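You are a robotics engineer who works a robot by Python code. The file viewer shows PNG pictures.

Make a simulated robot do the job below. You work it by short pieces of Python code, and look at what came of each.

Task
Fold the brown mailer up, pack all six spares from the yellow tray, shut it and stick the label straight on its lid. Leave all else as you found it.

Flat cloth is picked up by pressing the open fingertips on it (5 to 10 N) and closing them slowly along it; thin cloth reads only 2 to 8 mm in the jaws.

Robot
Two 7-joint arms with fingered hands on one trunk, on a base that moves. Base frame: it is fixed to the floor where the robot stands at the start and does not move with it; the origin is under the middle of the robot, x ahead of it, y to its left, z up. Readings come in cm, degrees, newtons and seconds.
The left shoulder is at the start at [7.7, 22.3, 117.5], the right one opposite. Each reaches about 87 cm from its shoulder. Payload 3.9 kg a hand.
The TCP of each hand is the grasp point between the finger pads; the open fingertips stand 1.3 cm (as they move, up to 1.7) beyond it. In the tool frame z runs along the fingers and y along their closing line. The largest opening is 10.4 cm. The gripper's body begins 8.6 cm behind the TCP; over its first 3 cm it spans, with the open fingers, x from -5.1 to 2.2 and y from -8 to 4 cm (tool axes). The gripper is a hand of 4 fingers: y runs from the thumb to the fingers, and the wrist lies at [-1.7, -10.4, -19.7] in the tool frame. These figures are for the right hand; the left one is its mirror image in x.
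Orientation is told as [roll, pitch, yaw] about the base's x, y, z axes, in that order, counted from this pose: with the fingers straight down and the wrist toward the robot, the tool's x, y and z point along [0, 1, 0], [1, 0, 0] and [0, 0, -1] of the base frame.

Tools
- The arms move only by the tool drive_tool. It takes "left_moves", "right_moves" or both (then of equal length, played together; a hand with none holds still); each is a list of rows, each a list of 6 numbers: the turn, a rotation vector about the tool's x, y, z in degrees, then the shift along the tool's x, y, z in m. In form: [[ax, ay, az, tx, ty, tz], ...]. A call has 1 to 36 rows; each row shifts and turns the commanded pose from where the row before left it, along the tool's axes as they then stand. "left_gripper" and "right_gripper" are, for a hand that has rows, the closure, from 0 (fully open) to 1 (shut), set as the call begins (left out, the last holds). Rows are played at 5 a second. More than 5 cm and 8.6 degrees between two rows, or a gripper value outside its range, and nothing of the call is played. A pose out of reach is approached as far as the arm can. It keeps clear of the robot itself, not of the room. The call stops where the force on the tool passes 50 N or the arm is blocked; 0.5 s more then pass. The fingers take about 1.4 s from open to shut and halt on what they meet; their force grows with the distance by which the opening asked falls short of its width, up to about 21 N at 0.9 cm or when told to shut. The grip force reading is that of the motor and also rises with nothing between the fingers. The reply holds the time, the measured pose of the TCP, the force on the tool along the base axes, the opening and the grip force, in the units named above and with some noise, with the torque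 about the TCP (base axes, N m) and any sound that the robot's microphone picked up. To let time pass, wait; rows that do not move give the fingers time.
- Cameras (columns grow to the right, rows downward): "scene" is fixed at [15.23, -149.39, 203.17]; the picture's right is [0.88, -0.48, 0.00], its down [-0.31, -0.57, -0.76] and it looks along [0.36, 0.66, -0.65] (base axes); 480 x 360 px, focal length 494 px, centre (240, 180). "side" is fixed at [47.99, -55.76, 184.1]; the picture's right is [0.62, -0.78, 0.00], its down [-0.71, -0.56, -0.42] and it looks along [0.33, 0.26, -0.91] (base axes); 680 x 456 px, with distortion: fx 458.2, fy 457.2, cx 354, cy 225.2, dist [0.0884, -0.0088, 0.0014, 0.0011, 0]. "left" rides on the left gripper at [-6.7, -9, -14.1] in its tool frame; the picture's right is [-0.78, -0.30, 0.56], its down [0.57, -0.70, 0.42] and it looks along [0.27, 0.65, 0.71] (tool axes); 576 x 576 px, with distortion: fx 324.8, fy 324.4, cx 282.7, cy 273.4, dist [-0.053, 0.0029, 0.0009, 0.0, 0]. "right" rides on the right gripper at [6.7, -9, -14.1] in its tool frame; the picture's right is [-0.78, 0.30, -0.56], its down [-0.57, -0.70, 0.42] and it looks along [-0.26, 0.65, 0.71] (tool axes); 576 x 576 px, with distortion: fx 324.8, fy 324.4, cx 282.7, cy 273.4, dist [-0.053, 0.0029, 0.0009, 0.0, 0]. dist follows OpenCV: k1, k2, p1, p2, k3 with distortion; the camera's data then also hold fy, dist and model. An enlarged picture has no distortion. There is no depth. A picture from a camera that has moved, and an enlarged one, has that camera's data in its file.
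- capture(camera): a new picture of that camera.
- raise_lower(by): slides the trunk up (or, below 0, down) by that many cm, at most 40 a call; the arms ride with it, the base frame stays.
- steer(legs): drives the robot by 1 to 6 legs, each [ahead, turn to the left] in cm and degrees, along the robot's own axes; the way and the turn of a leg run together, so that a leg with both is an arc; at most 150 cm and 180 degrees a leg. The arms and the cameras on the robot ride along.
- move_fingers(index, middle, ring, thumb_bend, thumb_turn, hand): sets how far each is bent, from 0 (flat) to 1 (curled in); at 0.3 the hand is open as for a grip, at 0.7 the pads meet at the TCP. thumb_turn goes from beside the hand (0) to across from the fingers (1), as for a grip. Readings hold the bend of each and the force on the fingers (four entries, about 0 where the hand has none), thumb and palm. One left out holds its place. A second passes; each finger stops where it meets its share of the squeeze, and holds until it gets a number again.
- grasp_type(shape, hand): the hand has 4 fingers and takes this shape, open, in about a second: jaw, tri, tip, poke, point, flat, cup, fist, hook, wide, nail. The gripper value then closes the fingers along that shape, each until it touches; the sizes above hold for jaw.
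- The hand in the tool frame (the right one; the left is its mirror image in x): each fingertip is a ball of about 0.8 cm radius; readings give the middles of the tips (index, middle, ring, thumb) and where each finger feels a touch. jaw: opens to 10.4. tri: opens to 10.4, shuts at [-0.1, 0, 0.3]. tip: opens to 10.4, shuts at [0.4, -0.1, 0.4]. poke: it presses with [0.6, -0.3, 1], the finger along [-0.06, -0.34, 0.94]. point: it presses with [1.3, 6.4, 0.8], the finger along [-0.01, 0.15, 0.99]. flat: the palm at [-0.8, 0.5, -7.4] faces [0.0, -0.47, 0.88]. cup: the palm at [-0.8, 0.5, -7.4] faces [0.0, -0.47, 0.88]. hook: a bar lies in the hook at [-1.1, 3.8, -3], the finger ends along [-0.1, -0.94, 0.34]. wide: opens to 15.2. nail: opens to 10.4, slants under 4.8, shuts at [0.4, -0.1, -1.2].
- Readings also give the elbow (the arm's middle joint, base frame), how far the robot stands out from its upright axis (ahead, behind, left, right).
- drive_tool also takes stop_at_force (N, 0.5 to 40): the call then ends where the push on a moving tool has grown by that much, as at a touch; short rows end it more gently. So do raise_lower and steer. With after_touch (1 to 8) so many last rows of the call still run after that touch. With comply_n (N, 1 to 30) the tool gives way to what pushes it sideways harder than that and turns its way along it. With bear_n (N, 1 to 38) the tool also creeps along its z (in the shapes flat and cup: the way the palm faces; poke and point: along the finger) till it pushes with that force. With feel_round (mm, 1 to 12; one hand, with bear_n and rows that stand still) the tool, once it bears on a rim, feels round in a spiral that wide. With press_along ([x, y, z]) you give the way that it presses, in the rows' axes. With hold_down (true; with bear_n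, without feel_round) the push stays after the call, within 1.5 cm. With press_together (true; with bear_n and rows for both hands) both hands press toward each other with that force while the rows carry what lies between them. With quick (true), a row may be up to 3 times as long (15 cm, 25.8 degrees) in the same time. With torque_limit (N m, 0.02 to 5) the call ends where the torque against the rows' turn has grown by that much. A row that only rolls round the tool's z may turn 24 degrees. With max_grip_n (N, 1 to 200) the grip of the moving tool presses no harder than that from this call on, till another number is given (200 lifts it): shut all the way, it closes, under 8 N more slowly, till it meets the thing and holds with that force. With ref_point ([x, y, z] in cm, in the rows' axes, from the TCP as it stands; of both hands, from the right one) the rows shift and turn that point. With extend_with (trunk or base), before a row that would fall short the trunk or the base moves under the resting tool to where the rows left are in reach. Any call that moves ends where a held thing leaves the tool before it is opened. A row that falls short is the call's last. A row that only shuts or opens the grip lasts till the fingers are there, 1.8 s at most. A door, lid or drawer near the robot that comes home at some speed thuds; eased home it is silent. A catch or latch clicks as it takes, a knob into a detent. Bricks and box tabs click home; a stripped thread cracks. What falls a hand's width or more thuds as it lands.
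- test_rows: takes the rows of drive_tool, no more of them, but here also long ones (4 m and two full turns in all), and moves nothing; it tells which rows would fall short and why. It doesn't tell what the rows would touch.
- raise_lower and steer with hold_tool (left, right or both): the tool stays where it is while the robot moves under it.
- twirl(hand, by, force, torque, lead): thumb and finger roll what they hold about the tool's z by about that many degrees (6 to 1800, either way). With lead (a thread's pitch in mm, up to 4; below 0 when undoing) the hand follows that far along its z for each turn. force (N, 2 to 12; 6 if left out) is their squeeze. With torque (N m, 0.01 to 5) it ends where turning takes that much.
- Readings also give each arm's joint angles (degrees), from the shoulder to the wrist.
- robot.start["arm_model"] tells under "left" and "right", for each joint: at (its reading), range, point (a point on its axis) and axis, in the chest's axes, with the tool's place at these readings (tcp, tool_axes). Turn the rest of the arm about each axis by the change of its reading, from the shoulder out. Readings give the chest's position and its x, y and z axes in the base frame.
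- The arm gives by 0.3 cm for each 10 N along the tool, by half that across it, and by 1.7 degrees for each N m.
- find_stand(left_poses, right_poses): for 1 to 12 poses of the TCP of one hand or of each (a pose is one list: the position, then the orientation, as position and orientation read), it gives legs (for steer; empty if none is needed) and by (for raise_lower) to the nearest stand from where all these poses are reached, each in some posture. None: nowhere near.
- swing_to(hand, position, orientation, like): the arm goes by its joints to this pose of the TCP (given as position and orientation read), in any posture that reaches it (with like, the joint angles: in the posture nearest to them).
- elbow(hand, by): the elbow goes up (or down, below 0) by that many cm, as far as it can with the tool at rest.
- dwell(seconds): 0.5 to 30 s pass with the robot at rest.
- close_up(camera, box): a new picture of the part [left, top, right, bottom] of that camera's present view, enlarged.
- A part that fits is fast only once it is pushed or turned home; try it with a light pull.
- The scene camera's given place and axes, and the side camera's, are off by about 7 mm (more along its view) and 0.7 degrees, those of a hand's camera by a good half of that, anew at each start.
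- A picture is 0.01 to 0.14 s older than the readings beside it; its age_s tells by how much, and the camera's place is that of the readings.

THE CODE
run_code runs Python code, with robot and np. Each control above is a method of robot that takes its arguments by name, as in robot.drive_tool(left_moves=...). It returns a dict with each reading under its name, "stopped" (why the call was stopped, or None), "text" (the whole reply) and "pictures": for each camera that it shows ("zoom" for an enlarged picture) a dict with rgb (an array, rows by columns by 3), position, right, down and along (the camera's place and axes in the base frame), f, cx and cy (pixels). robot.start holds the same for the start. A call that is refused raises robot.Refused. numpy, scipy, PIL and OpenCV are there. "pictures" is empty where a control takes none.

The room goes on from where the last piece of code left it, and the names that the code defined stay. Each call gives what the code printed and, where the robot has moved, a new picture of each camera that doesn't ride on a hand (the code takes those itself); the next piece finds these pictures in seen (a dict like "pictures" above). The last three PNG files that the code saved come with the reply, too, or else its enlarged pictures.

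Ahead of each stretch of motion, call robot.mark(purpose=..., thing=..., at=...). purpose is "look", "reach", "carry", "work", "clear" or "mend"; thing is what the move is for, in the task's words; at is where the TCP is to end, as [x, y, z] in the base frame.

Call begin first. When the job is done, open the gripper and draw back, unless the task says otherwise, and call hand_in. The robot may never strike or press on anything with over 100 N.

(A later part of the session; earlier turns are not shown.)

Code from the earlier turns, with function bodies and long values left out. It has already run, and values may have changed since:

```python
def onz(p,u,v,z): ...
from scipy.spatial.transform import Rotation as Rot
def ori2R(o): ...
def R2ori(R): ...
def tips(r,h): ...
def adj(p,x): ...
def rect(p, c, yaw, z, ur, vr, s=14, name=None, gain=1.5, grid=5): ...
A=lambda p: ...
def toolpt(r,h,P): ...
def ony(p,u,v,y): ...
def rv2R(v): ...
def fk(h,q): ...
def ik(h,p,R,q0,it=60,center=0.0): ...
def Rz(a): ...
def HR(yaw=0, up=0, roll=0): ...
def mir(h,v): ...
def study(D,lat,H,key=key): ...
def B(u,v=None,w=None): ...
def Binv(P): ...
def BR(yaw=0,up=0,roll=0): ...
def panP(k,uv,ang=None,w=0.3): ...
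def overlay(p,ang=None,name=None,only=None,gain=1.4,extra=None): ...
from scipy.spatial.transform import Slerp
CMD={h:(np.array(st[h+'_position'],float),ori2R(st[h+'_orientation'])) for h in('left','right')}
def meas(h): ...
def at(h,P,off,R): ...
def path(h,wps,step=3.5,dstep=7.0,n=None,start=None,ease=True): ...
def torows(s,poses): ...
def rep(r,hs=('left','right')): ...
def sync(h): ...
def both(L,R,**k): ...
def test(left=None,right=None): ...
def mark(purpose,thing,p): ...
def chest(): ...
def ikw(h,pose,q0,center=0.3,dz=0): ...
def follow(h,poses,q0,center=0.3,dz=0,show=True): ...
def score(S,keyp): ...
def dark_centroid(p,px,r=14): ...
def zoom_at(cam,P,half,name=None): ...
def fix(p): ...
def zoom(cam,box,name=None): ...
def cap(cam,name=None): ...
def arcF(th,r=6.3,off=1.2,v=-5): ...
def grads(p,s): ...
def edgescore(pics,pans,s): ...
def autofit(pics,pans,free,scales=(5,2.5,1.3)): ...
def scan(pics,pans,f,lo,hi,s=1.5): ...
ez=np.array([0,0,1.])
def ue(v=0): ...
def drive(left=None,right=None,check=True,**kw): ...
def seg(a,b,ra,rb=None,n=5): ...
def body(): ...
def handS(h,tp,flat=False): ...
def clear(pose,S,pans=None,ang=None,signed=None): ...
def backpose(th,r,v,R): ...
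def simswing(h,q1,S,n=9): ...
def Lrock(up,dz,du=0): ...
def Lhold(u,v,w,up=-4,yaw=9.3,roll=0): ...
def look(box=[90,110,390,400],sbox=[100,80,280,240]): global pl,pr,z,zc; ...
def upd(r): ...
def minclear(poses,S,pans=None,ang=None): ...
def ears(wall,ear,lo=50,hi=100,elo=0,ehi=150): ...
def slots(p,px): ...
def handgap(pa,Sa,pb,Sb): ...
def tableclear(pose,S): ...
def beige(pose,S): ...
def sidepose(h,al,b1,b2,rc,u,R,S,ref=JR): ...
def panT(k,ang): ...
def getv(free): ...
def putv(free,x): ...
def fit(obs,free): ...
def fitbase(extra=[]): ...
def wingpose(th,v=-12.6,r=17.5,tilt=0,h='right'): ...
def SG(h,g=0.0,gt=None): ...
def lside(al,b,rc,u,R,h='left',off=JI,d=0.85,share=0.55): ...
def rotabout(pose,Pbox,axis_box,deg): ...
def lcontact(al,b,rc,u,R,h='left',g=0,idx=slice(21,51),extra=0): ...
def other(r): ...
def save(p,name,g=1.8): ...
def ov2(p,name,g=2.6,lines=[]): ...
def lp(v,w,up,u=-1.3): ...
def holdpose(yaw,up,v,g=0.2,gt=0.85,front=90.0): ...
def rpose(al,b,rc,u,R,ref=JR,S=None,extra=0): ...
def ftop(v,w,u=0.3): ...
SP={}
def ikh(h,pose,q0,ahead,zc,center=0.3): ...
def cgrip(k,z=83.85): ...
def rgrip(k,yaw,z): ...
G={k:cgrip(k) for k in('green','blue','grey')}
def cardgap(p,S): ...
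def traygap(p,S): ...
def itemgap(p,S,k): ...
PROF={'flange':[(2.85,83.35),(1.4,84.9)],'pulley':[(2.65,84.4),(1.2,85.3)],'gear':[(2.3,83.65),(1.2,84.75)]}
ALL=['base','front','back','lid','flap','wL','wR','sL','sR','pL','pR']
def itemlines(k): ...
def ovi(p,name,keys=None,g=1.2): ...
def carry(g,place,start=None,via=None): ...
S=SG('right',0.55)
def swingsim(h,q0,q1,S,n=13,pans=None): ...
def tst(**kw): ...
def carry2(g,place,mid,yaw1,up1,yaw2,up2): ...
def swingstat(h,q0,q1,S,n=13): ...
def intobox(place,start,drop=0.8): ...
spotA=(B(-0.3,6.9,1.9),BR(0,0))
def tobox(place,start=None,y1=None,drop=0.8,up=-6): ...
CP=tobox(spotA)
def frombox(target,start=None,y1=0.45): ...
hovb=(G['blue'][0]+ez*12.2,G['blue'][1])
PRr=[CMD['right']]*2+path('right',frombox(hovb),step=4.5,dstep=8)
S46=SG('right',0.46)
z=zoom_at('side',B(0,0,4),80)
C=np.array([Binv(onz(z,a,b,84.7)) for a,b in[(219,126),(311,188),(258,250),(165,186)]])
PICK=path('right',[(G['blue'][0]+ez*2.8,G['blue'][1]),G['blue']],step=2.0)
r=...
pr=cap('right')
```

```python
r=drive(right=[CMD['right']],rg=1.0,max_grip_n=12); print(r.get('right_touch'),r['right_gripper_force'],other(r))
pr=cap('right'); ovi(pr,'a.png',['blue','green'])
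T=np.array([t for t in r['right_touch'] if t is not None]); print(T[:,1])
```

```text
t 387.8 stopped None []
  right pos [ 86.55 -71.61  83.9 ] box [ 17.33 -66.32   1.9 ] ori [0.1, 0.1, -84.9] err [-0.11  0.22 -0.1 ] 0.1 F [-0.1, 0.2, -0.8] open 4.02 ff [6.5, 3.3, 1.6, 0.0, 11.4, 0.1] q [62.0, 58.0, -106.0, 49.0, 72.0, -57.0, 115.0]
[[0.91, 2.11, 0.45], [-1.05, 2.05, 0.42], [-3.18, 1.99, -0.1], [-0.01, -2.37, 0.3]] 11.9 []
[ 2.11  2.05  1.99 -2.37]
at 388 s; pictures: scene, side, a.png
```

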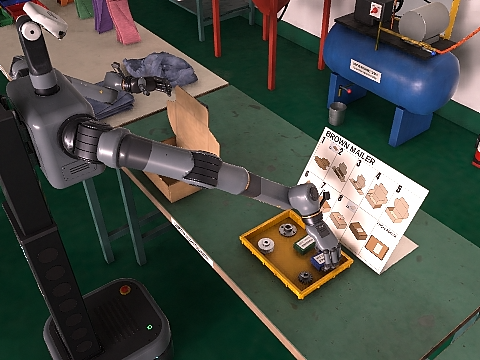

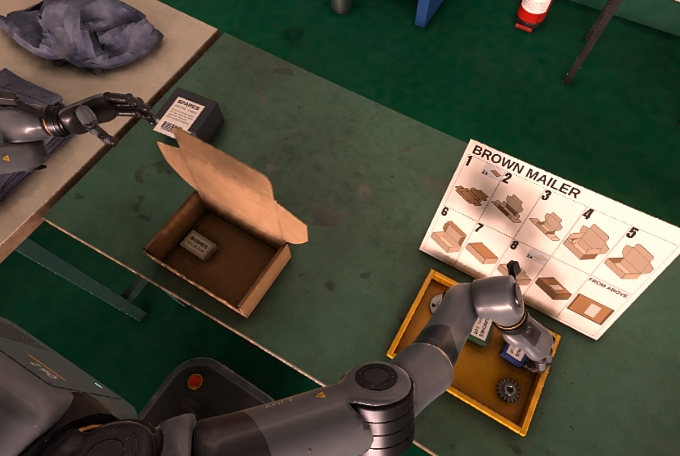

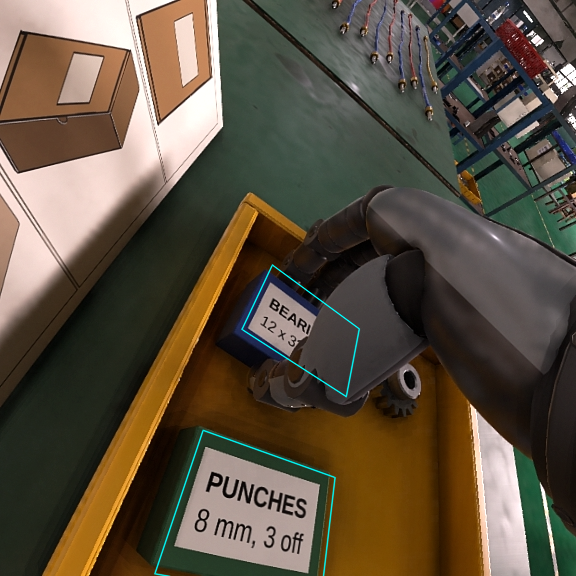

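```python
def toolxy(P): p=meas('right'); return (np.array(P)-p[0])@p[1]
e=[toolxy(onz(pr,a,b,84.8)) for a,b in[(268,266),(237,333)]]; print(e); offx=np.mean([x[0] for x in e])-3.41; print('offx',offx)
def spot(v,offx,u=-0.6,w=1.8): return (B(u,v-offx,w),BR(0,0))
sB=spot(-0.65,offx); sB2=spot(-0.1,offx)
mark('carry','blue carton of bearings',sB2)
r=upd(robot.raise_lower(by=7)); sync('left'); sync('right'); rep(r,('right',))
st=CMD['right']; Sl=Slerp([0,1],Rot.from_matrix([st[1],sB[1]]))
def tobox2(place,st,drop=0.7):
    b=Binv(place[0]); Sl=Slerp([0,1],Rot.from_matrix([st[1],place[1]]))
    wps=[(B(4,-31,13.3),Sl(0.72).as_matrix()),(B(0,-17,13.0),Sl(0.93).as_matrix())] if b[1]>-4 else [(B(2.5,-25,13.3),Sl(0.8).as_matrix())]
    return wps+[(B(b[0]-0.1,b[1]-1.0,12.2),place[1]),(place[0]+ez*4.5,place[1]),(place[0]+ez*drop,place[1])]
CP=path('right',tobox2(sB,st)+[(sB2[0]+ez*0.5,sB2[1])],step=4.5,dstep=8); print(len(CP),tst(right=CP),min(c[1] for c in minclear(CP[:-2],S,ALL+['iL','iR'])),min(p[0][2] for p in CP[:8]))
r=drive(right=CP); print(other(r))
if not r['stopped']:
    r=drive(right=[(sB2[0]+ez*d,sB2[1]) for d in(0.1,-0.3,-0.6)],stop_at_force=3); print(r.get('right_touch'),other(r))
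pr=cap('right'); save(pr,'a.png',1.6); z=zoom_at('side',B(0,0,4),80); save(z,'b.png',1.6)
```

```text
[array([ 2.97,  2.2 , -0.9 ]), array([ 2.92, -2.31, -0.89])]
offx -0.4655253184130963
t 389.2 stopped None []
  right pos [ 86.5  -71.84  90.83] box [ 17.25 -66.54   8.83] ori [0.2, 0.1, -84.8] err [0. 0. 0.] 0.0 F [-0.2, 0.3, -1.4] open 4.0 ff [6.5, 3.4, 1.5, 0.0, 11.3, 0.0] q [62.0, 58.0, -107.0, 49.0, 74.0, -56.0, 115.0]
21 every row is in reach 2.91 91.28809573031343
t 393.8 stopped None []
  right pos [60.71 -7.58 84.34] box [-0.27  0.45  2.34] ori [0.2, 0.1, 7.0] err [0.31 0.13 0.04] 0.3 F [0.1, 0.6, -0.4] open 3.98 ff [5.6, 4.1, 1.9, 0.0, 11.5, 0.0] q [64.0, 23.0, -114.0, 102.0, 16.0, -73.0, 126.0]
[]
t 395.1 stopped stopped in row 3 (right hand): the force on the tool changed by as much as was asked; the commanded pose now lies on the row's line, as far along as the tool got []
  right pos [60.72 -7.45 83.88] box [-0.25  0.58  1.88] ori [0.4, 0.0, 6.9] err [0. 0. 0.] 0.0 F [-0.2, -0.2, 0.1] open 3.89 ff [5.6, 4.0, 1.5, 0.0, 11.2, 0.0] q [64.0, 22.0, -114.0, 101.0, 15.0, -73.0, 126.0]
[[0.85, 2.08, 0.41], [-1.14, 2.13, 0.3], [-3.07, 1.97, -0.01], [0.06, -2.43, 0.24]] ["stopped in row 3 (right hand): the force on the tool changed by as much as was asked; the commanded pose now lies on the row's line, as far along as the tool got"]
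at 395 s; pictures: scene, side, a.png, b.png
```

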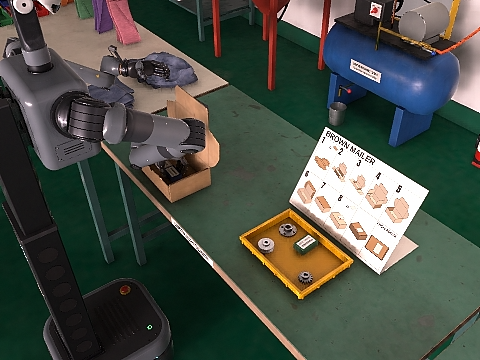

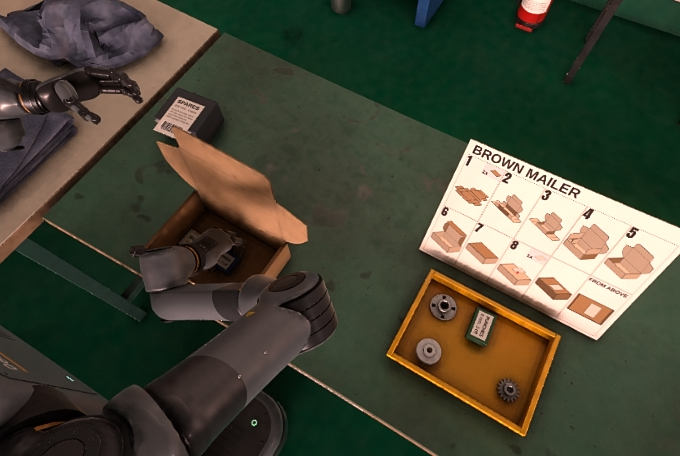

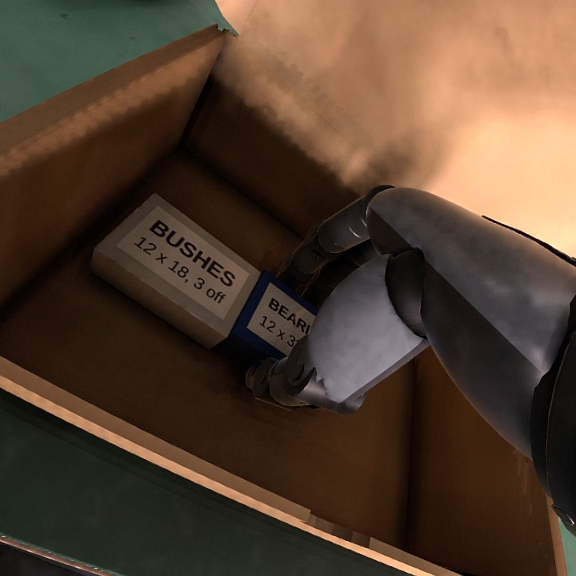

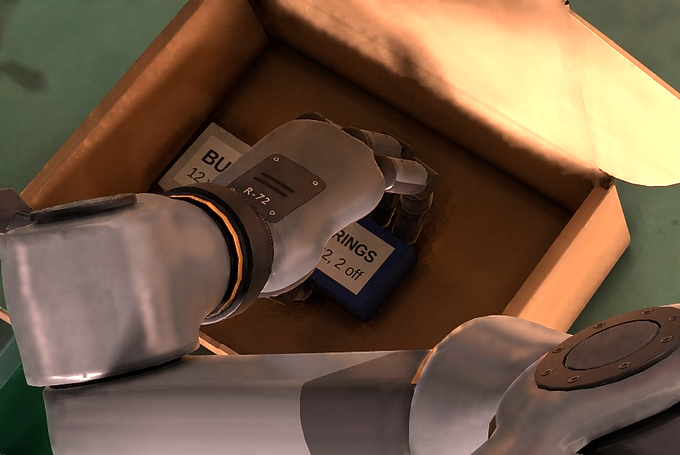

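```python
for k in SP: SP[k]['c']=SP[k]['c']+np.array([0,0.15,0])
G['green']=cgrip('green',84.0); G['green']=(G['green'][0]-G['green'][1][:,0]*0.4,G['green'][1]); g=G['green']
print(traygap(g,S46),{j:itemgap(g,S46,j) for j in('green','flange','pulley')})
PRr=[CMD['right']]*2+path('right',frombox((g[0]+ez*8+[-0.8,1.5,0],g[1]))+[(g[0]+ez*3.5,g[1])],step=4.5,dstep=8)
print(len(PRr),tst(right=PRr+[g]),min(c[1] for c in minclear(PRr[3:],S46,ALL+['iL','iR'])),min(cardgap(p,S46) for p in PRr),min(min(traygap(p,S46),itemgap(p,S46,'flange')) for p in PRr))
mark('reach','green carton of punches in the yellow tray',g)
r=drive(right=PRr,rg=0.46); print(other(r))
pr=cap('right'); ovi(pr,'a.png',['green','gear','pulley','flange']); z=zoom_at('side',B(0,0,4),80); overlay(z,name='b.png',only=ALL)
```

```text
2.5 {'green': 0.5, 'flange': 1.3, 'pulley': 7.8}
23 every row is in reach 2.56 8.7 3.2
t 401.0 stopped None []
  right pos [ 85.32 -63.06  87.69] box [ 17.18 -57.68   5.69] ori [-0.2, -0.1, -78.2] err [ 0.08 -0.07  0.19] 0.3 F [0.0, 0.4, 0.2] open 5.54 ff [0.1, 0.0, 0.1, 0.0, 0.0, 0.1] q [63.0, 59.0, -108.0, 66.0, 62.0, -59.0, 128.0]
[]
at 401 s; pictures: scene, side, a.png, b.png
```

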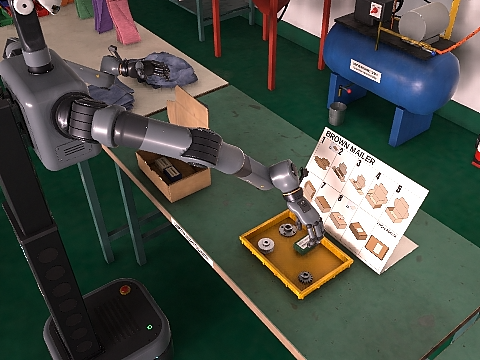

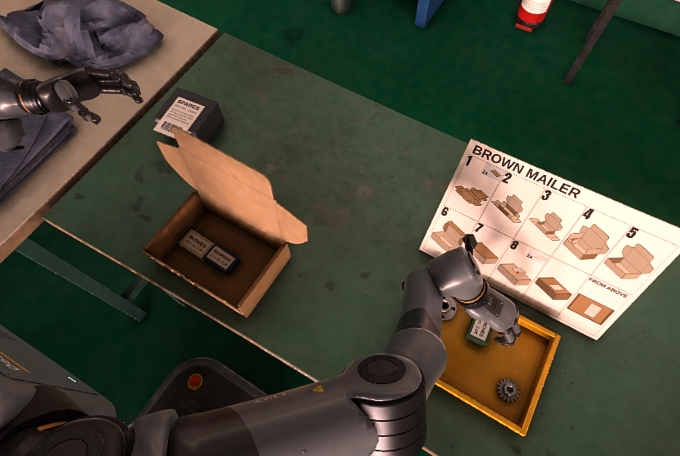

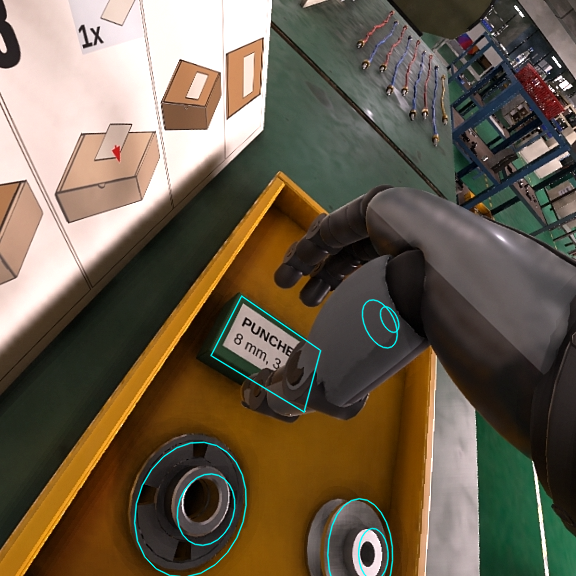

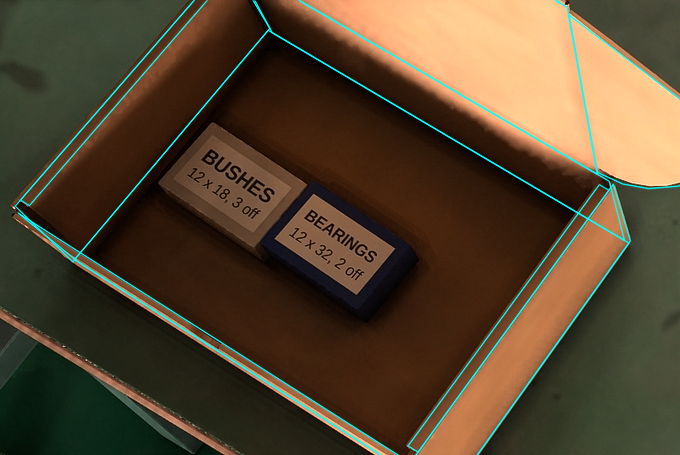

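```python
Cb=np.array([Binv(onz(z,a,b,84.7)) for a,b in[(313,181),(410,246),(358,309),(260,243)]]); print('blue',Cb,Cb.mean(0))
Cg=np.array([Binv(onz(z,a,b,84.7)) for a,b in[(213,122),(307,184),(255,246),(159,182)]]); print('grey',Cg.mean(0))
r=drive(right=path('right',[g],step=1.6)); print(r.get('right_touch'),other(r))
if max(r['right_finger forces'])<3:
    r=drive(right=[CMD['right']],rg=1.0,max_grip_n=12); print(r.get('right_touch'),r['right_gripper_force'],other(r))
pr=cap('right'); ovi(pr,'a.png',['green'],g=1.8)
```

```text
blue [[ 1.69  3.31  2.7 ]
 [ 1.41 -3.53  2.7 ]
 [-2.9  -3.37  2.7 ]
 [-2.67  3.45  2.7 ]] [-0.62 -0.03  2.7 ]
grey [-0.67  6.93  2.7 ]
t 402.1 stopped None []
  right pos [ 85.31 -63.13  84.06] box [ 17.16 -57.75   2.06] ori [-0.2, -0.3, -78.1] err [ 0.07 -0.14  0.06] 0.5 F [-0.2, -0.7, 0.4] open 5.54 ff [0.1, 0.0, 0.0, 0.0, 0.0, 0.0] q [59.0, 53.0, -108.0, 58.0, 62.0, -56.0, 128.0]
None []
t 403.6 stopped None []
  right pos [ 85.32 -63.11  84.06] box [ 17.18 -57.73   2.06] ori [-0.2, -0.3, -78.1] err [ 0.08 -0.12  0.06] 0.5 F [0.4, -0.3, -0.2] open 3.9 ff [6.8, 3.9, 1.7, 0.0, 12.5, 0.0] q [59.0, 54.0, -108.0, 58.0, 62.0, -56.0, 128.0]
[[0.92, 2.06, 0.42], [-1.16, 2.11, 0.35], [-3.2, 1.98, -0.04], [-0.03, -2.35, 0.3]] 11.3 []
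at 404 s; pictures: scene, side, a.png
```

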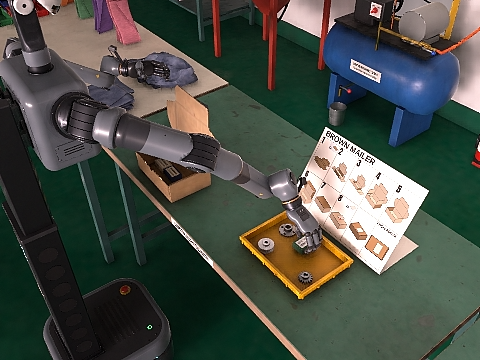

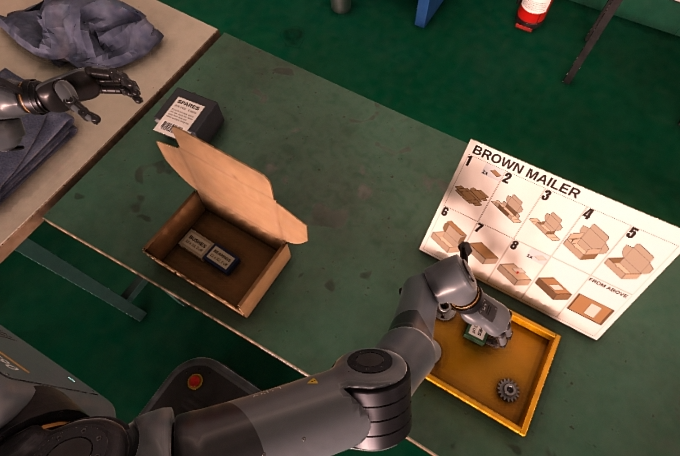

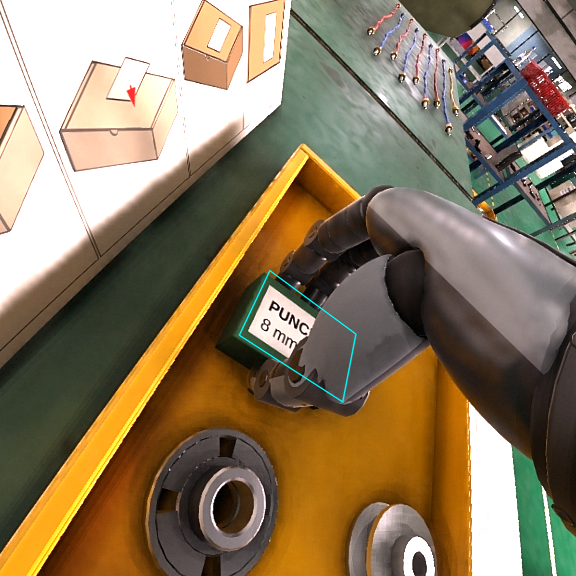

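```python
e=[toolxy(onz(pr,a,b,84.8)) for a,b in[(266,269),(235,334)]]; offx=np.mean([x[0] for x in e])-3.41; print(e,offx)
sC0=spot(-6.4,offx,u=-0.8); sC=spot(-7.3,offx,u=-0.8,w=1.9); sC2=spot(-6.95,offx,u=-0.8,w=1.9)
st=CMD['right']; Sl=Slerp([0,1],Rot.from_matrix([st[1],sC[1]]))
wps=[(st[0]+ez*5,st[1]),(st[0]+[-3,6,9],Sl(0.1).as_matrix()),(B(2.5,-25,13.3),Sl(0.8).as_matrix()),(B(-0.8,-7.5,12.2),sC[1]),(sC0[0]+ez*5.5,sC[1]),(sC[0]+ez*3.0,sC[1]),(sC[0]+ez*1.2,sC[1]),(sC2[0]+ez*0.5,sC[1])]
CP=path('right',wps,step=4.3,dstep=8); print(len(CP),tst(right=CP),[c[:2] for c in minclear(CP[-9:],S,ALL+['iL','iR'])])
mark('carry','green carton of punches',sC2)
r=drive(right=CP); print(r.get('right_touch'),other(r))
if not r['stopped']:
    r=drive(right=[(sC2[0]+ez*d,sC2[1]) for d in(0.1,-0.3,-0.6)],stop_at_force=3); print(r.get('right_touch'),other(r))
pr=cap('right'); save(pr,'a.png',1.6); z=zoom_at('side',B(0,0,4),80); save(z,'b.png',1.6)
zt1=zoom_at('side',np.array([78,-63,84.]),75); zt2=zoom_at('scene',np.array([78,-63,84.]),52); ovi(zt1,'c.png',['flange','pulley','gear'])
```

```text
[array([ 2.95,  2.04, -0.74]), array([ 2.95, -2.42, -0.76])] -0.4584656209253528
19 every row is in reach [('wR', 7.85), ('wR', 4.66), ('wR', 3.15), ('pR', 3.22), ('pR', 2.7), ('pR', 2.79), ('iR', 1.67), ('iR', 0.64), ('base', 0.67)]
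t 407.9 stopped None []
  right pos [ 60.98 -14.47  84.29] box [-0.87 -6.42  2.29] ori [-0.4, 0.0, 7.4] err [-0.08  0.06 -0.11] 0.4 F [0.0, 0.0, -1.2] open 3.9 ff [6.1, 3.8, 1.6, 0.0, 11.5, 0.0] q [64.0, 35.0, -118.0, 110.0, 8.0, -71.0, 127.0]
[[0.91, 2.13, 0.22], [-1.05, 2.06, 0.38], [-3.19, 2.0, -0.01], [0.0, -2.45, 0.34]] []
t 409.0 stopped stopped in row 3 (right hand): the force on the tool changed by as much as was asked; the commanded pose now lies on the row's line, as far along as the tool got []
  right pos [ 60.97 -14.64  84.05] box [-0.9  -6.59  2.05] ori [-0.2, -0.1, 7.4] err [0. 0. 0.] 0.0 F [-0.5, -0.6, 1.1] open 3.9 ff [6.2, 4.2, 1.7, 0.0, 12.3, 0.1] q [63.0, 34.0, -118.0, 110.0, 8.0, -71.0, 127.0]
[[0.93, 2.15, 0.3], [-1.04, 1.98, 0.4], [-3.22, 2.02, -0.06], [-0.04, -2.35, 0.34]] ["stopped in row 3 (right hand): the force on the tool changed by as much as was asked; the commanded pose now lies on the row's line, as far along as the tool got"]
at 409 s; pictures: scene, side, a.png, b.png, c.png
```

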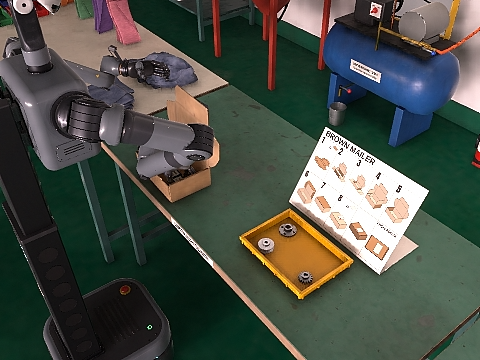

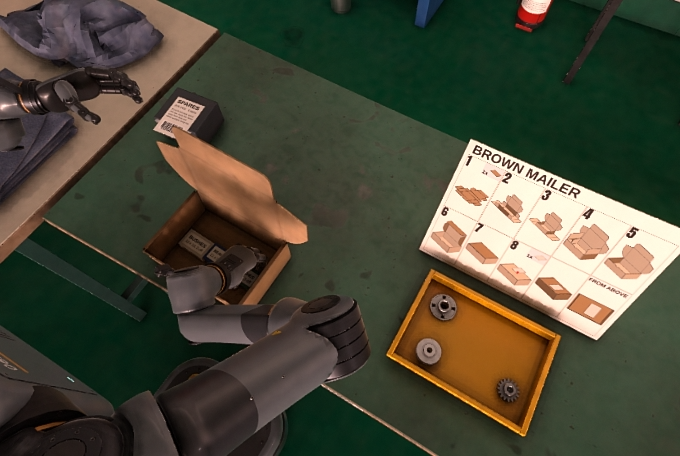

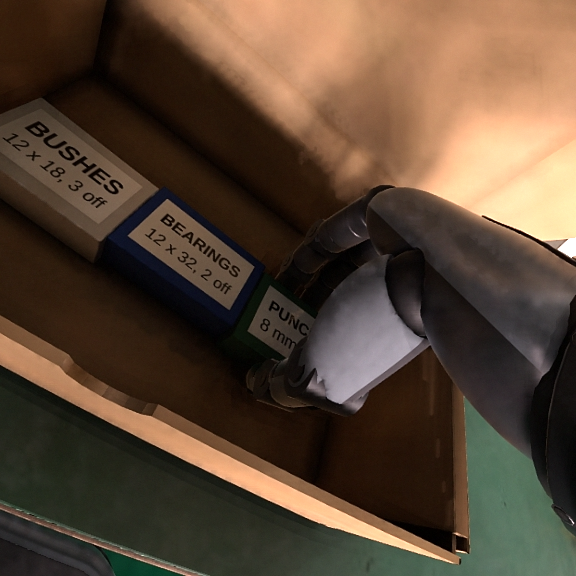

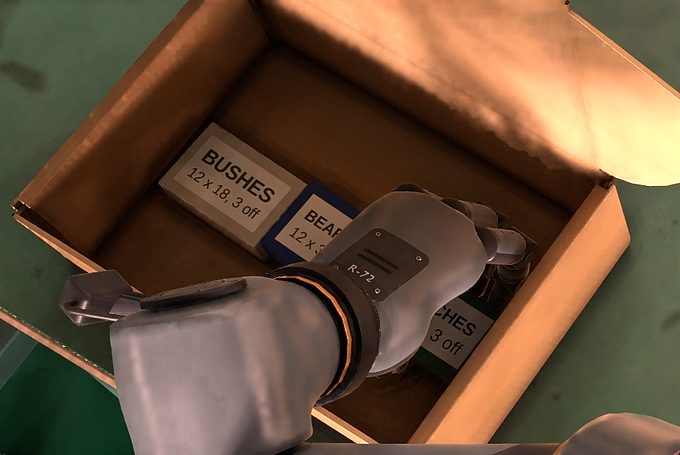

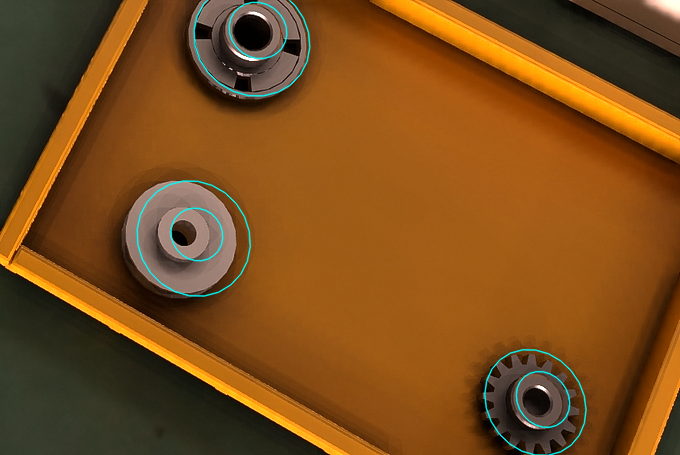

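```python
for k,a,b,h in[('flange',252,31,84.85),('pulley',183,233,85.3),('gear',538,400,84.6)]:
    c=onz(zt1,a,b,h); print(k,c,SP[k]['c']); SP[k]['c']=c+np.array([0.15,-0.05,0])
PROF['gear']=[(2.3,83.4),(1.2,84.5)]
def rg2(k,yaw,z,dx=0.15): R=HR(yaw,0); c=SP[k]['c'].copy(); c[2]=z; return (c+R[:,0]*dx+R[:,1]*0.1,R)
for yaw in(-30,-40,-50,-60):
    g=rg2('pulley',yaw,83.85); S_=SG('right',0.36); print(yaw,traygap(g,S_),itemgap(g,S_,'pulley'),itemgap(g,S_,'flange'))
G['pulley']=g=rg2('pulley',-48,83.85)
PRr=[CMD['right']]*2+path('right',frombox((g[0]+ez*8.5+[-0.8,2.5,0],g[1]))+[(g[0]+ez*4,g[1])],step=4.5,dstep=8)
print(len(PRr),tst(right=PRr+[g]),[c[1] for c in minclear(PRr[:9],S_,ALL+['iL','iR'])],min(traygap(p,S_) for p in PRr))
mark('reach','pulley in the yellow tray',g)
r=drive(right=PRr,rg=0.36); print(other(r))
pr=cap('right'); ovi(pr,'a.png',['gear','pulley','flange']); z=zoom_at('side',B(0,0,4),80); overlay(z,name='b.png',only=ALL)
```

```text
flange [ 83.03 -54.37  84.85] [ 83.22 -54.55  84.88]
pulley [ 72.86 -57.18  85.3 ] [ 73.21 -57.69  85.36]
gear [ 76.93 -74.    84.6 ] [ 77.05 -74.11  84.76]
-30 0.6 0.5 3.5
-40 1.1 0.5 4.1
-50 1.7 0.5 4.8
-60 1.7 0.5 5.5
18 every row is in reach [0.35, 0.35, 0.85, 0.86, 2.2, 2.37, 2.67, 2.24, 3.3] 2.6
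t 414.2 stopped None []
  right pos [ 73.22 -57.23  87.78] box [  5.91 -50.38   5.78] ori [0.0, 0.0, -47.7] err [ 0.03 -0.03 -0.07] 0.3 F [0.1, 0.3, 0.8] open 6.59 ff [0.0, 0.0, 0.1, 0.1, 0.1, 0.1] q [61.0, 82.0, -117.0, 106.0, 23.0, -52.0, 139.0]
[]
at 414 s; pictures: scene, side, a.png, b.png
```

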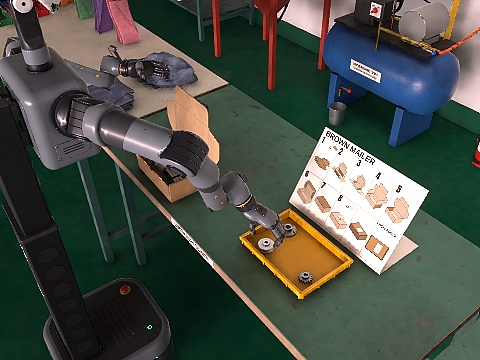

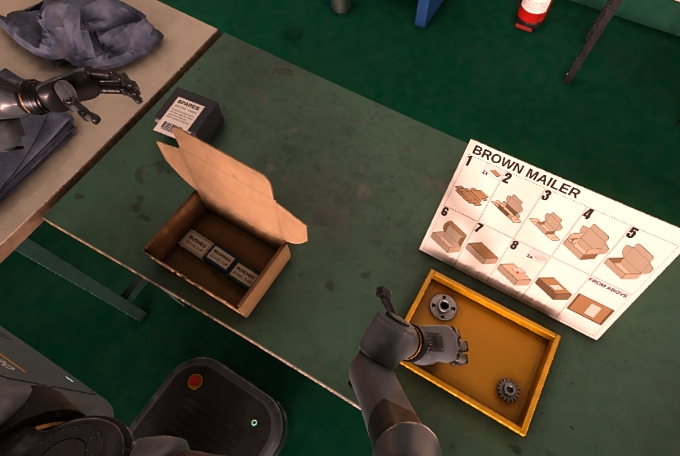

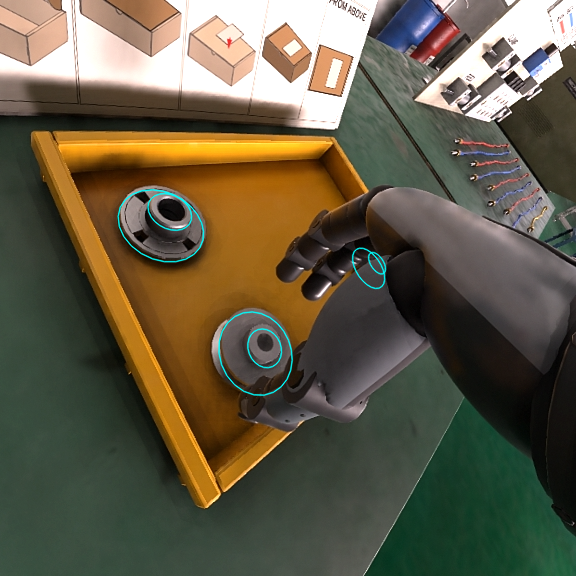

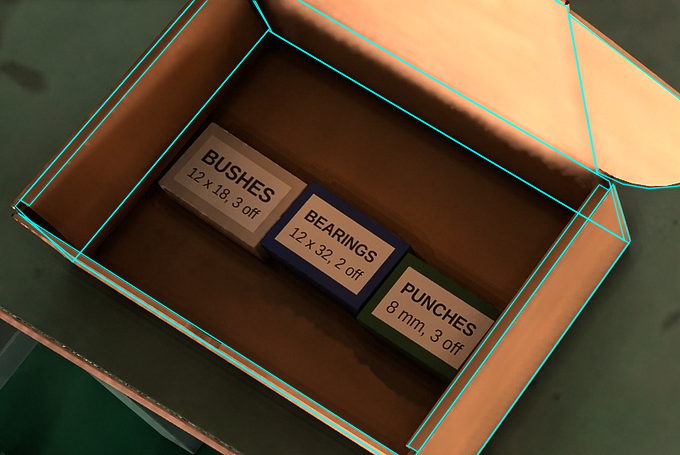

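```python
r=drive(right=path('right',[g],step=1.6)); print(r.get('right_touch'),other(r))
if max(r['right_finger forces'])<3:
    r=drive(right=[CMD['right']],rg=1.0,max_grip_n=14); print(r.get('right_touch'),r['right_fingertips'],r['right_gripper_force'],other(r))
pr=cap('right'); ovi(pr,'a.png',['pulley'],g=1.8)
```

```text
t 415.5 stopped None []
  right pos [ 73.23 -57.14  83.89] box [  5.93 -50.29   1.89] ori [0.0, 0.0, -47.7] err [0.04 0.06 0.04] 0.3 F [0.3, 0.7, -0.2] open 6.59 ff [0.1, 0.0, 0.1, 0.0, 0.0, 0.0] q [57.0, 76.0, -116.0, 99.0, 21.0, -50.0, 142.0]
None []
t 417.2 stopped None []
  right pos [ 73.23 -57.15  83.88] box [  5.93 -50.3    1.88] ori [0.0, -0.1, -47.7] err [0.04 0.05 0.03] 0.3 F [-0.1, 0.1, 0.1] open 4.13 ff [7.0, 6.3, 0.0, 0.0, 13.3, 0.0] q [57.0, 76.0, -116.0, 99.0, 20.0, -50.0, 142.0]
[[0.62, 2.33, 0.38], [-1.04, 2.43, 0.38], None, [-0.14, -2.61, 0.29]] [[0.85, 2.73, 0.45], [-1.09, 3.01, 0.38], [-3.11, 2.22, -0.02], [0.02, -3.12, 0.29]] 13.4 []
at 417 s; pictures: scene, side, a.png
```

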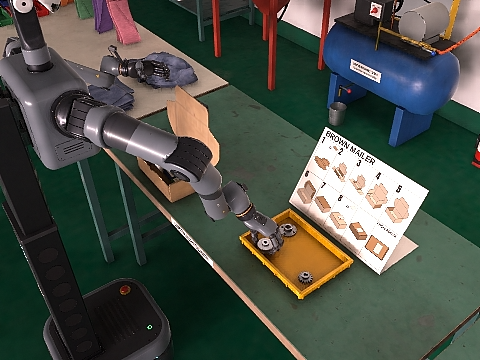

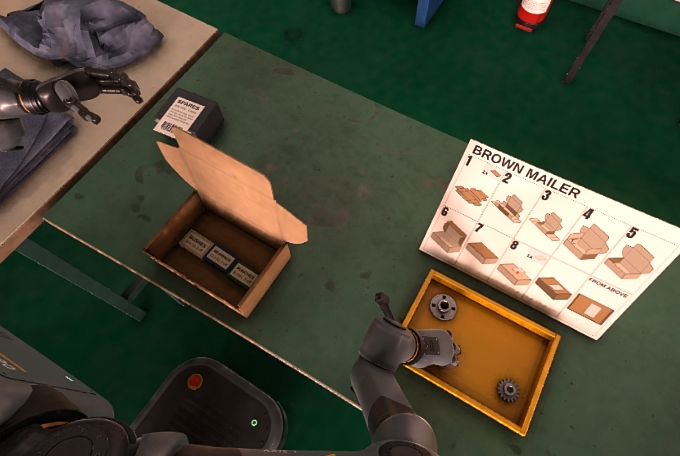

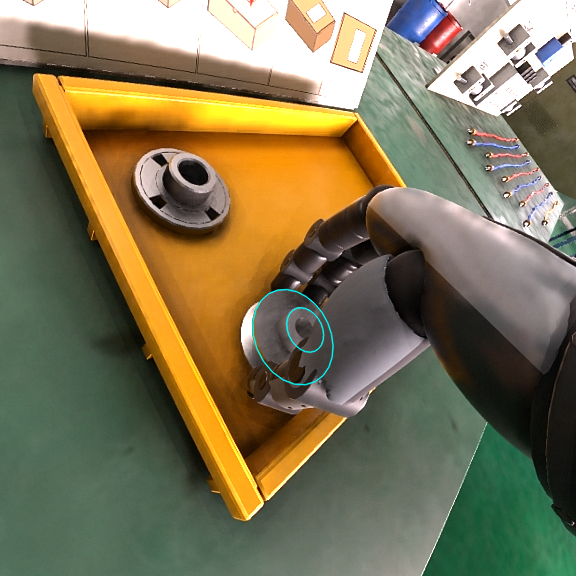

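```python
def carry3(place,drop=0.7,name=''):
    st=CMD['right']; Sl=Slerp([0,1],Rot.from_matrix([st[1],place[1]])); b=Binv(place[0]); d=(B(3,-28,13)-st[0])*[1,1,0]; d/=np.linalg.norm(d)
    wps=[(st[0]+ez*4.5,st[1]),(st[0]+d*7+ez*9,Sl(0.2).as_matrix())]
    wps+=[(B(2.5,-26,13),Sl(0.8).as_matrix()),(B(-0.3,-14,12.6),Sl(0.97).as_matrix())] if b[1]>-4 else [(B(2,-23,13),Sl(0.85).as_matrix())]
    wps+=[(B(b[0],b[1]-1.0,11.6 if b[1]<-4 else 10.5),place[1]),(place[0]+ez*3.2,place[1]),(place[0]+ez*drop,place[1])]
    CP=path('right',wps,step=4.2,dstep=8); print(len(CP),tst(right=CP),min(c[1] for c in minclear(CP,S,ALL+['iL','iR'])))
    mark('carry',name,place)
    r=drive(right=CP); print(r.get('right_touch'),other(r))
    if not r['stopped']:
        r=drive(right=[(place[0]+ez*d,place[1]) for d in(0.25,-0.15,-0.55)],stop_at_force=3); print(r.get('right_touch'),other(r))
    return r
r=carry3((B(-0.7,6.95,4.28),BR(0,0)),name='pulley')
pr=cap('right'); save(pr,'a.png',1.6); z=zoom_at('side',B(0,0,4),80); save(z,'b.png',1.6)
```

```text
18 every row is in reach 2.47
t 421.3 stopped None []
  right pos [59.24 -0.95 86.82] box [-0.9   7.21  4.82] ori [0.1, 0.2, 7.0] err [-0.23  0.24 -0.16] 0.3 F [-0.3, 0.4, -1.4] open 4.05 ff [7.0, 6.1, 0.0, 0.0, 12.7, 0.0] q [66.0, 13.0, -110.0, 97.0, 23.0, -78.0, 124.0]
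[[0.58, 2.32, 0.42], [-1.0, 2.4, 0.43], None, [-0.1, -2.62, 0.25]] []
t 422.6 stopped stopped in row 3 (right hand): the force on the tool changed by as much as was asked; the commanded pose now lies on the row's line, as far along as the tool got []
  right pos [59.4  -0.99 85.93] box [-0.75  7.15  3.93] ori [0.2, 0.1, 7.0] err [0. 0. 0.] 0.0 F [0.1, 0.8, -0.2] open 4.05 ff [7.2, 6.3, 0.1, 0.0, 13.0, 0.1] q [67.0, 12.0, -111.0, 96.0, 22.0, -76.0, 125.0]
[[0.62, 2.29, 0.41], [-0.99, 2.42, 0.29], None, [-0.1, -2.57, 0.29]] ["stopped in row 3 (right hand): the force on the tool changed by as much as was asked; the commanded pose now lies on the row's line, as far along as the tool got"]
at 423 s; pictures: scene, side, a.png, b.png
```

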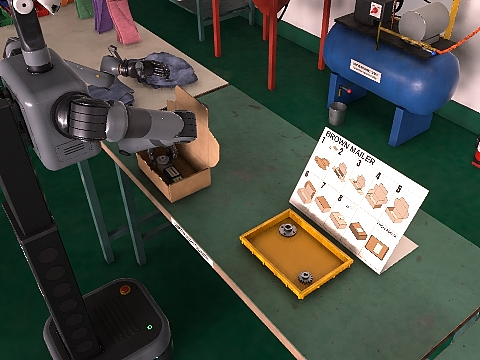

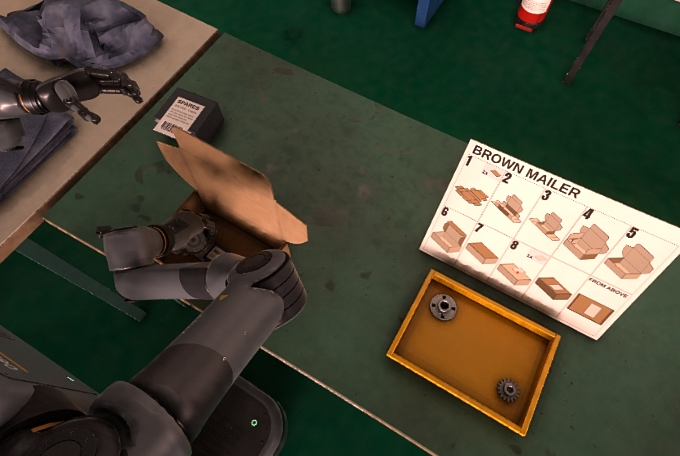

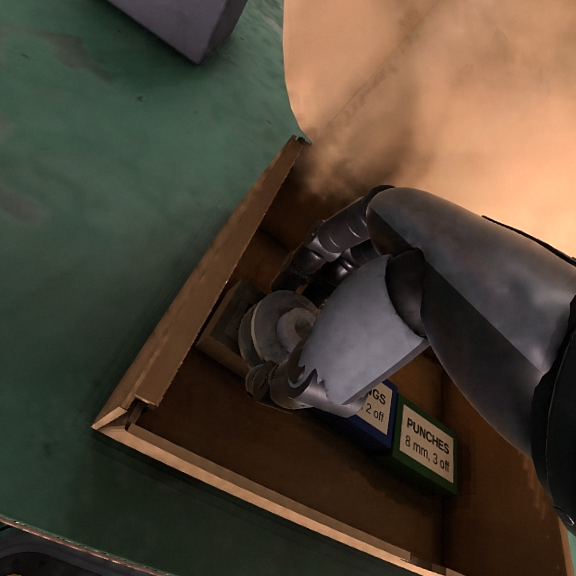

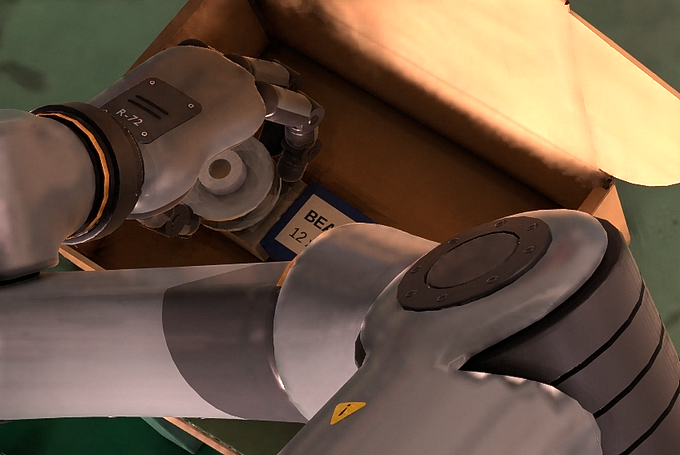

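```python
PROF['flange']=[(2.85,83.05),(1.4,84.5)]; PROF['gear']=[(2.3,83.35),(1.2,84.4)]
G['flange']=g=rg2('flange',-25,84.4,dx=0.2); S_=SG('right',0.36)
PRr=[CMD['right']]*2+path('right',frombox((g[0]+ez*8+[-2,3,0],g[1]))+[(g[0]+ez*3.5,g[1])],step=4.5,dstep=8)
print(len(PRr),tst(right=PRr+[g]),min(c[1] for c in minclear(PRr,S_,ALL+['iL','iR'])),min(traygap(p,S_) for p in PRr+[g]),min(cardgap(p,S_) for p in PRr+[g]))
mark('reach','flange in the yellow tray',g)
r=drive(right=PRr,rg=0.36); print(other(r))
pr=cap('right'); ovi(pr,'a.png',['gear','flange']); z=zoom_at('side',B(0,0,4),80); overlay(z,name='b.png',only=ALL)
```

```text
21 every row is in reach 2.2 0.2 5.4
t 428.3 stopped None []
  right pos [ 83.54 -54.3   87.92] box [ 16.52 -48.76   5.92] ori [0.1, 0.2, -24.8] err [ 0.19 -0.02  0.02] 0.3 F [-0.3, -0.2, 0.7] open 6.69 ff [0.0, 0.0, 0.0, 0.0, 0.0, 0.0] q [66.0, 72.0, -117.0, 88.0, 25.0, -33.0, 119.0]
[]
at 428 s; pictures: scene, side, a.png, b.png
```

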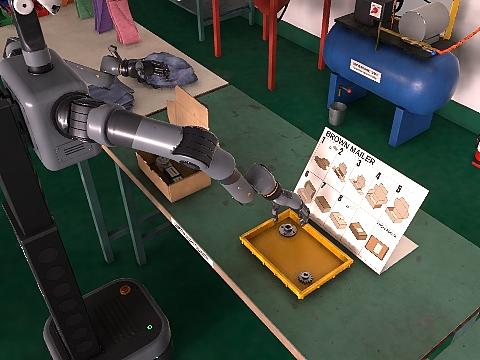

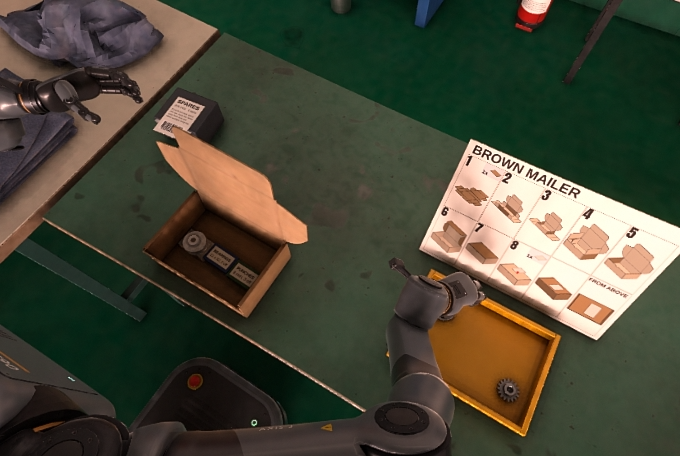

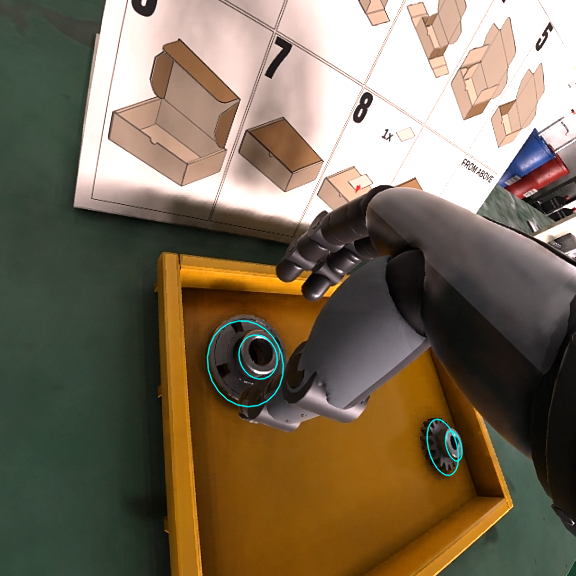

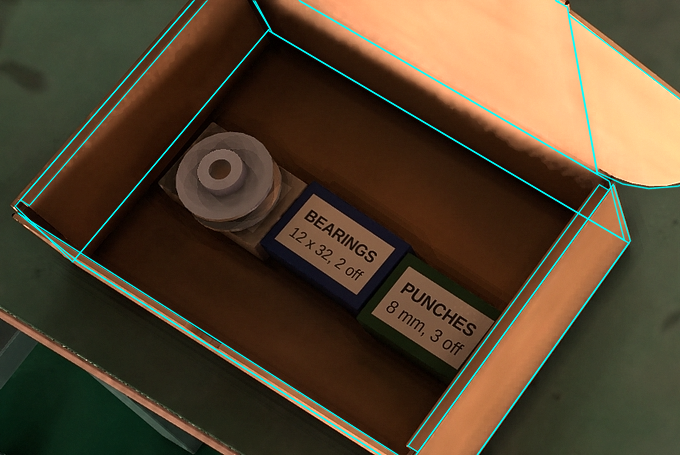

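```python
g=(g[0]+g[1][:,1]*0.15-[0.1,0,0],g[1])
r=drive(right=path('right',[(g[0]+ez*0.9,g[1])],n=3),rg=0.64); print(r.get('right_touch'),r['right_fingertips'],other(r))
r=drive(right=[(g[0]+ez*d,g[1]) for d in(0.45,0.1,-0.25)],stop_at_force=2.5); print(r.get('right_touch'),other(r))
r=drive(right=[(CMD['right'][0]+ez*0.08,CMD['right'][1])]*5,rg=1.0,max_grip_n=20); print(r.get('right_touch'),r['right_fingertips'],r['right_gripper_force'],other(r))
pr=cap('right'); ovi(pr,'a.png',['flange'],g=1.8); zr=zoom('right',[220,240,380,400]); save(zr,'b.png',2.0)
```

```text
t 429.3 stopped None []
  right pos [ 83.71 -54.24  85.49] box [ 16.69 -48.73   3.49] ori [0.0, 0.1, -24.7] err [0.32 0.11 0.19] 0.3 F [0.3, -0.1, 0.5] open 3.87 ff [0.0, 0.0, 0.0, 0.0, 0.0, 0.0] q [62.0, 69.0, -116.0, 83.0, 22.0, -31.0, 121.0]
None [[0.89, 2.58, 0.42], [-1.1, 2.74, 0.51], [-3.22, 2.69, 0.0], [-0.14, -2.81, 0.29]] []
t 430.7 stopped stopped in row 3 (right hand): the force on the tool changed by as much as was asked; the commanded pose now lies on the row's line, as far along as the tool got []
  right pos [ 83.7  -54.35  84.54] box [ 16.67 -48.83   2.54] ori [0.0, 0.1, -24.7] err [0. 0. 0.] 0.0 F [0.3, -0.3, 0.2] open 3.81 ff [0.0, 0.4, 0.0, 0.0, 0.1, 0.1] q [60.0, 67.0, -115.0, 81.0, 21.0, -31.0, 122.0]
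[None, [-1.01, 2.42, 1.27], None, None] ["stopped in row 3 (right hand): the force on the tool changed by as much as was asked; the commanded pose now lies on the row's line, as far along as the tool got"]
t 432.2 stopped None []
  right pos [ 83.63 -54.43  84.52] box [ 16.59 -48.9    2.52] ori [0.0, 0.1, -24.7] err [-0.07 -0.08 -0.1 ] 0.0 F [-0.5, 0.0, -0.6] open 2.24 ff [0.8, 0.0, 0.1, 0.0, 1.2, 0.1] q [60.0, 67.0, -115.0, 81.0, 22.0, -30.0, 122.0]
[[0.36, 0.82, 0.42], None, None, [-0.31, -1.86, 0.36]] [[0.81, 1.09, 0.37], [-1.02, 1.82, 0.4], [-2.97, 0.84, -0.06], [-0.01, -2.45, 0.28]] 8.8 []
at 432 s; pictures: scene, side, a.png, b.png
```

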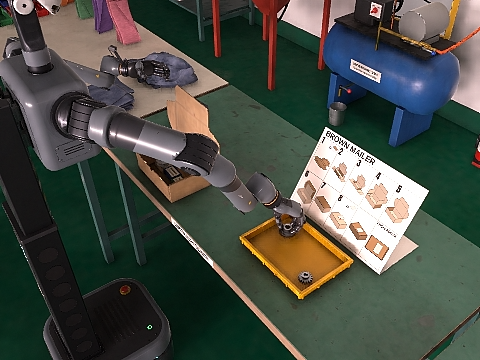

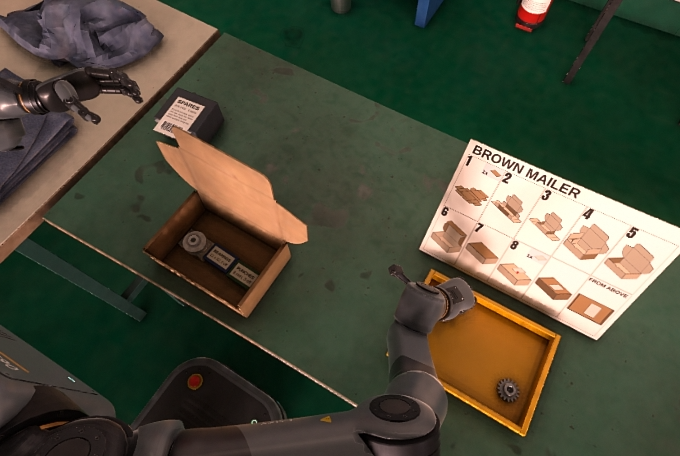

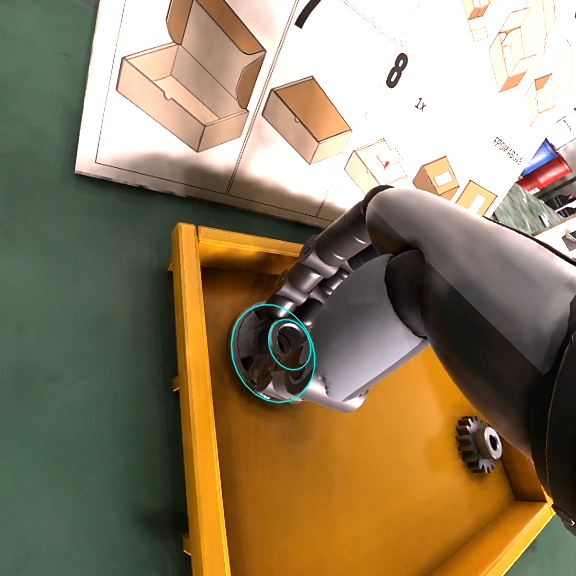

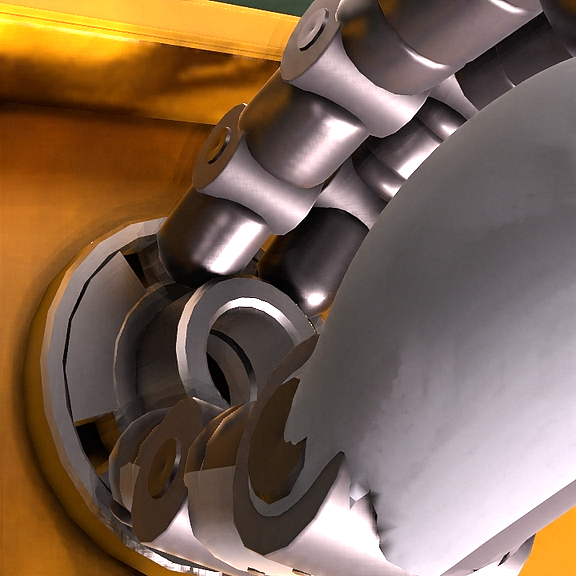

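```python
r=drive(right=[CMD['right']]*4); print(r.get('right_touch'),r['right_fingertips'],r['right_gripper_force'],other(r))
zr=zoom('right',[220,240,380,400]); save(zr,'b.png',2.0)
```

```text
t 433.2 stopped None []
  right pos [ 83.63 -54.42  84.54] box [ 16.59 -48.89   2.54] ori [0.0, 0.0, -24.6] err [-0.07 -0.07 -0.08] 0.1 F [-1.1, 1.0, 0.6] open 1.69 ff [5.6, 7.3, 0.0, 0.0, 11.5, 0.1] q [60.0, 67.0, -115.0, 81.0, 22.0, -31.0, 122.0]
[[0.29, 0.59, 0.26], [-1.12, 1.17, 0.44], None, [-0.28, -1.44, 0.35]] [[0.82, 0.9, 0.33], [-1.08, 1.65, 0.43], [-2.96, 0.79, 0.16], [0.01, -2.01, 0.26]] 14.3 []
at 433 s; pictures: scene, side, b.png
```

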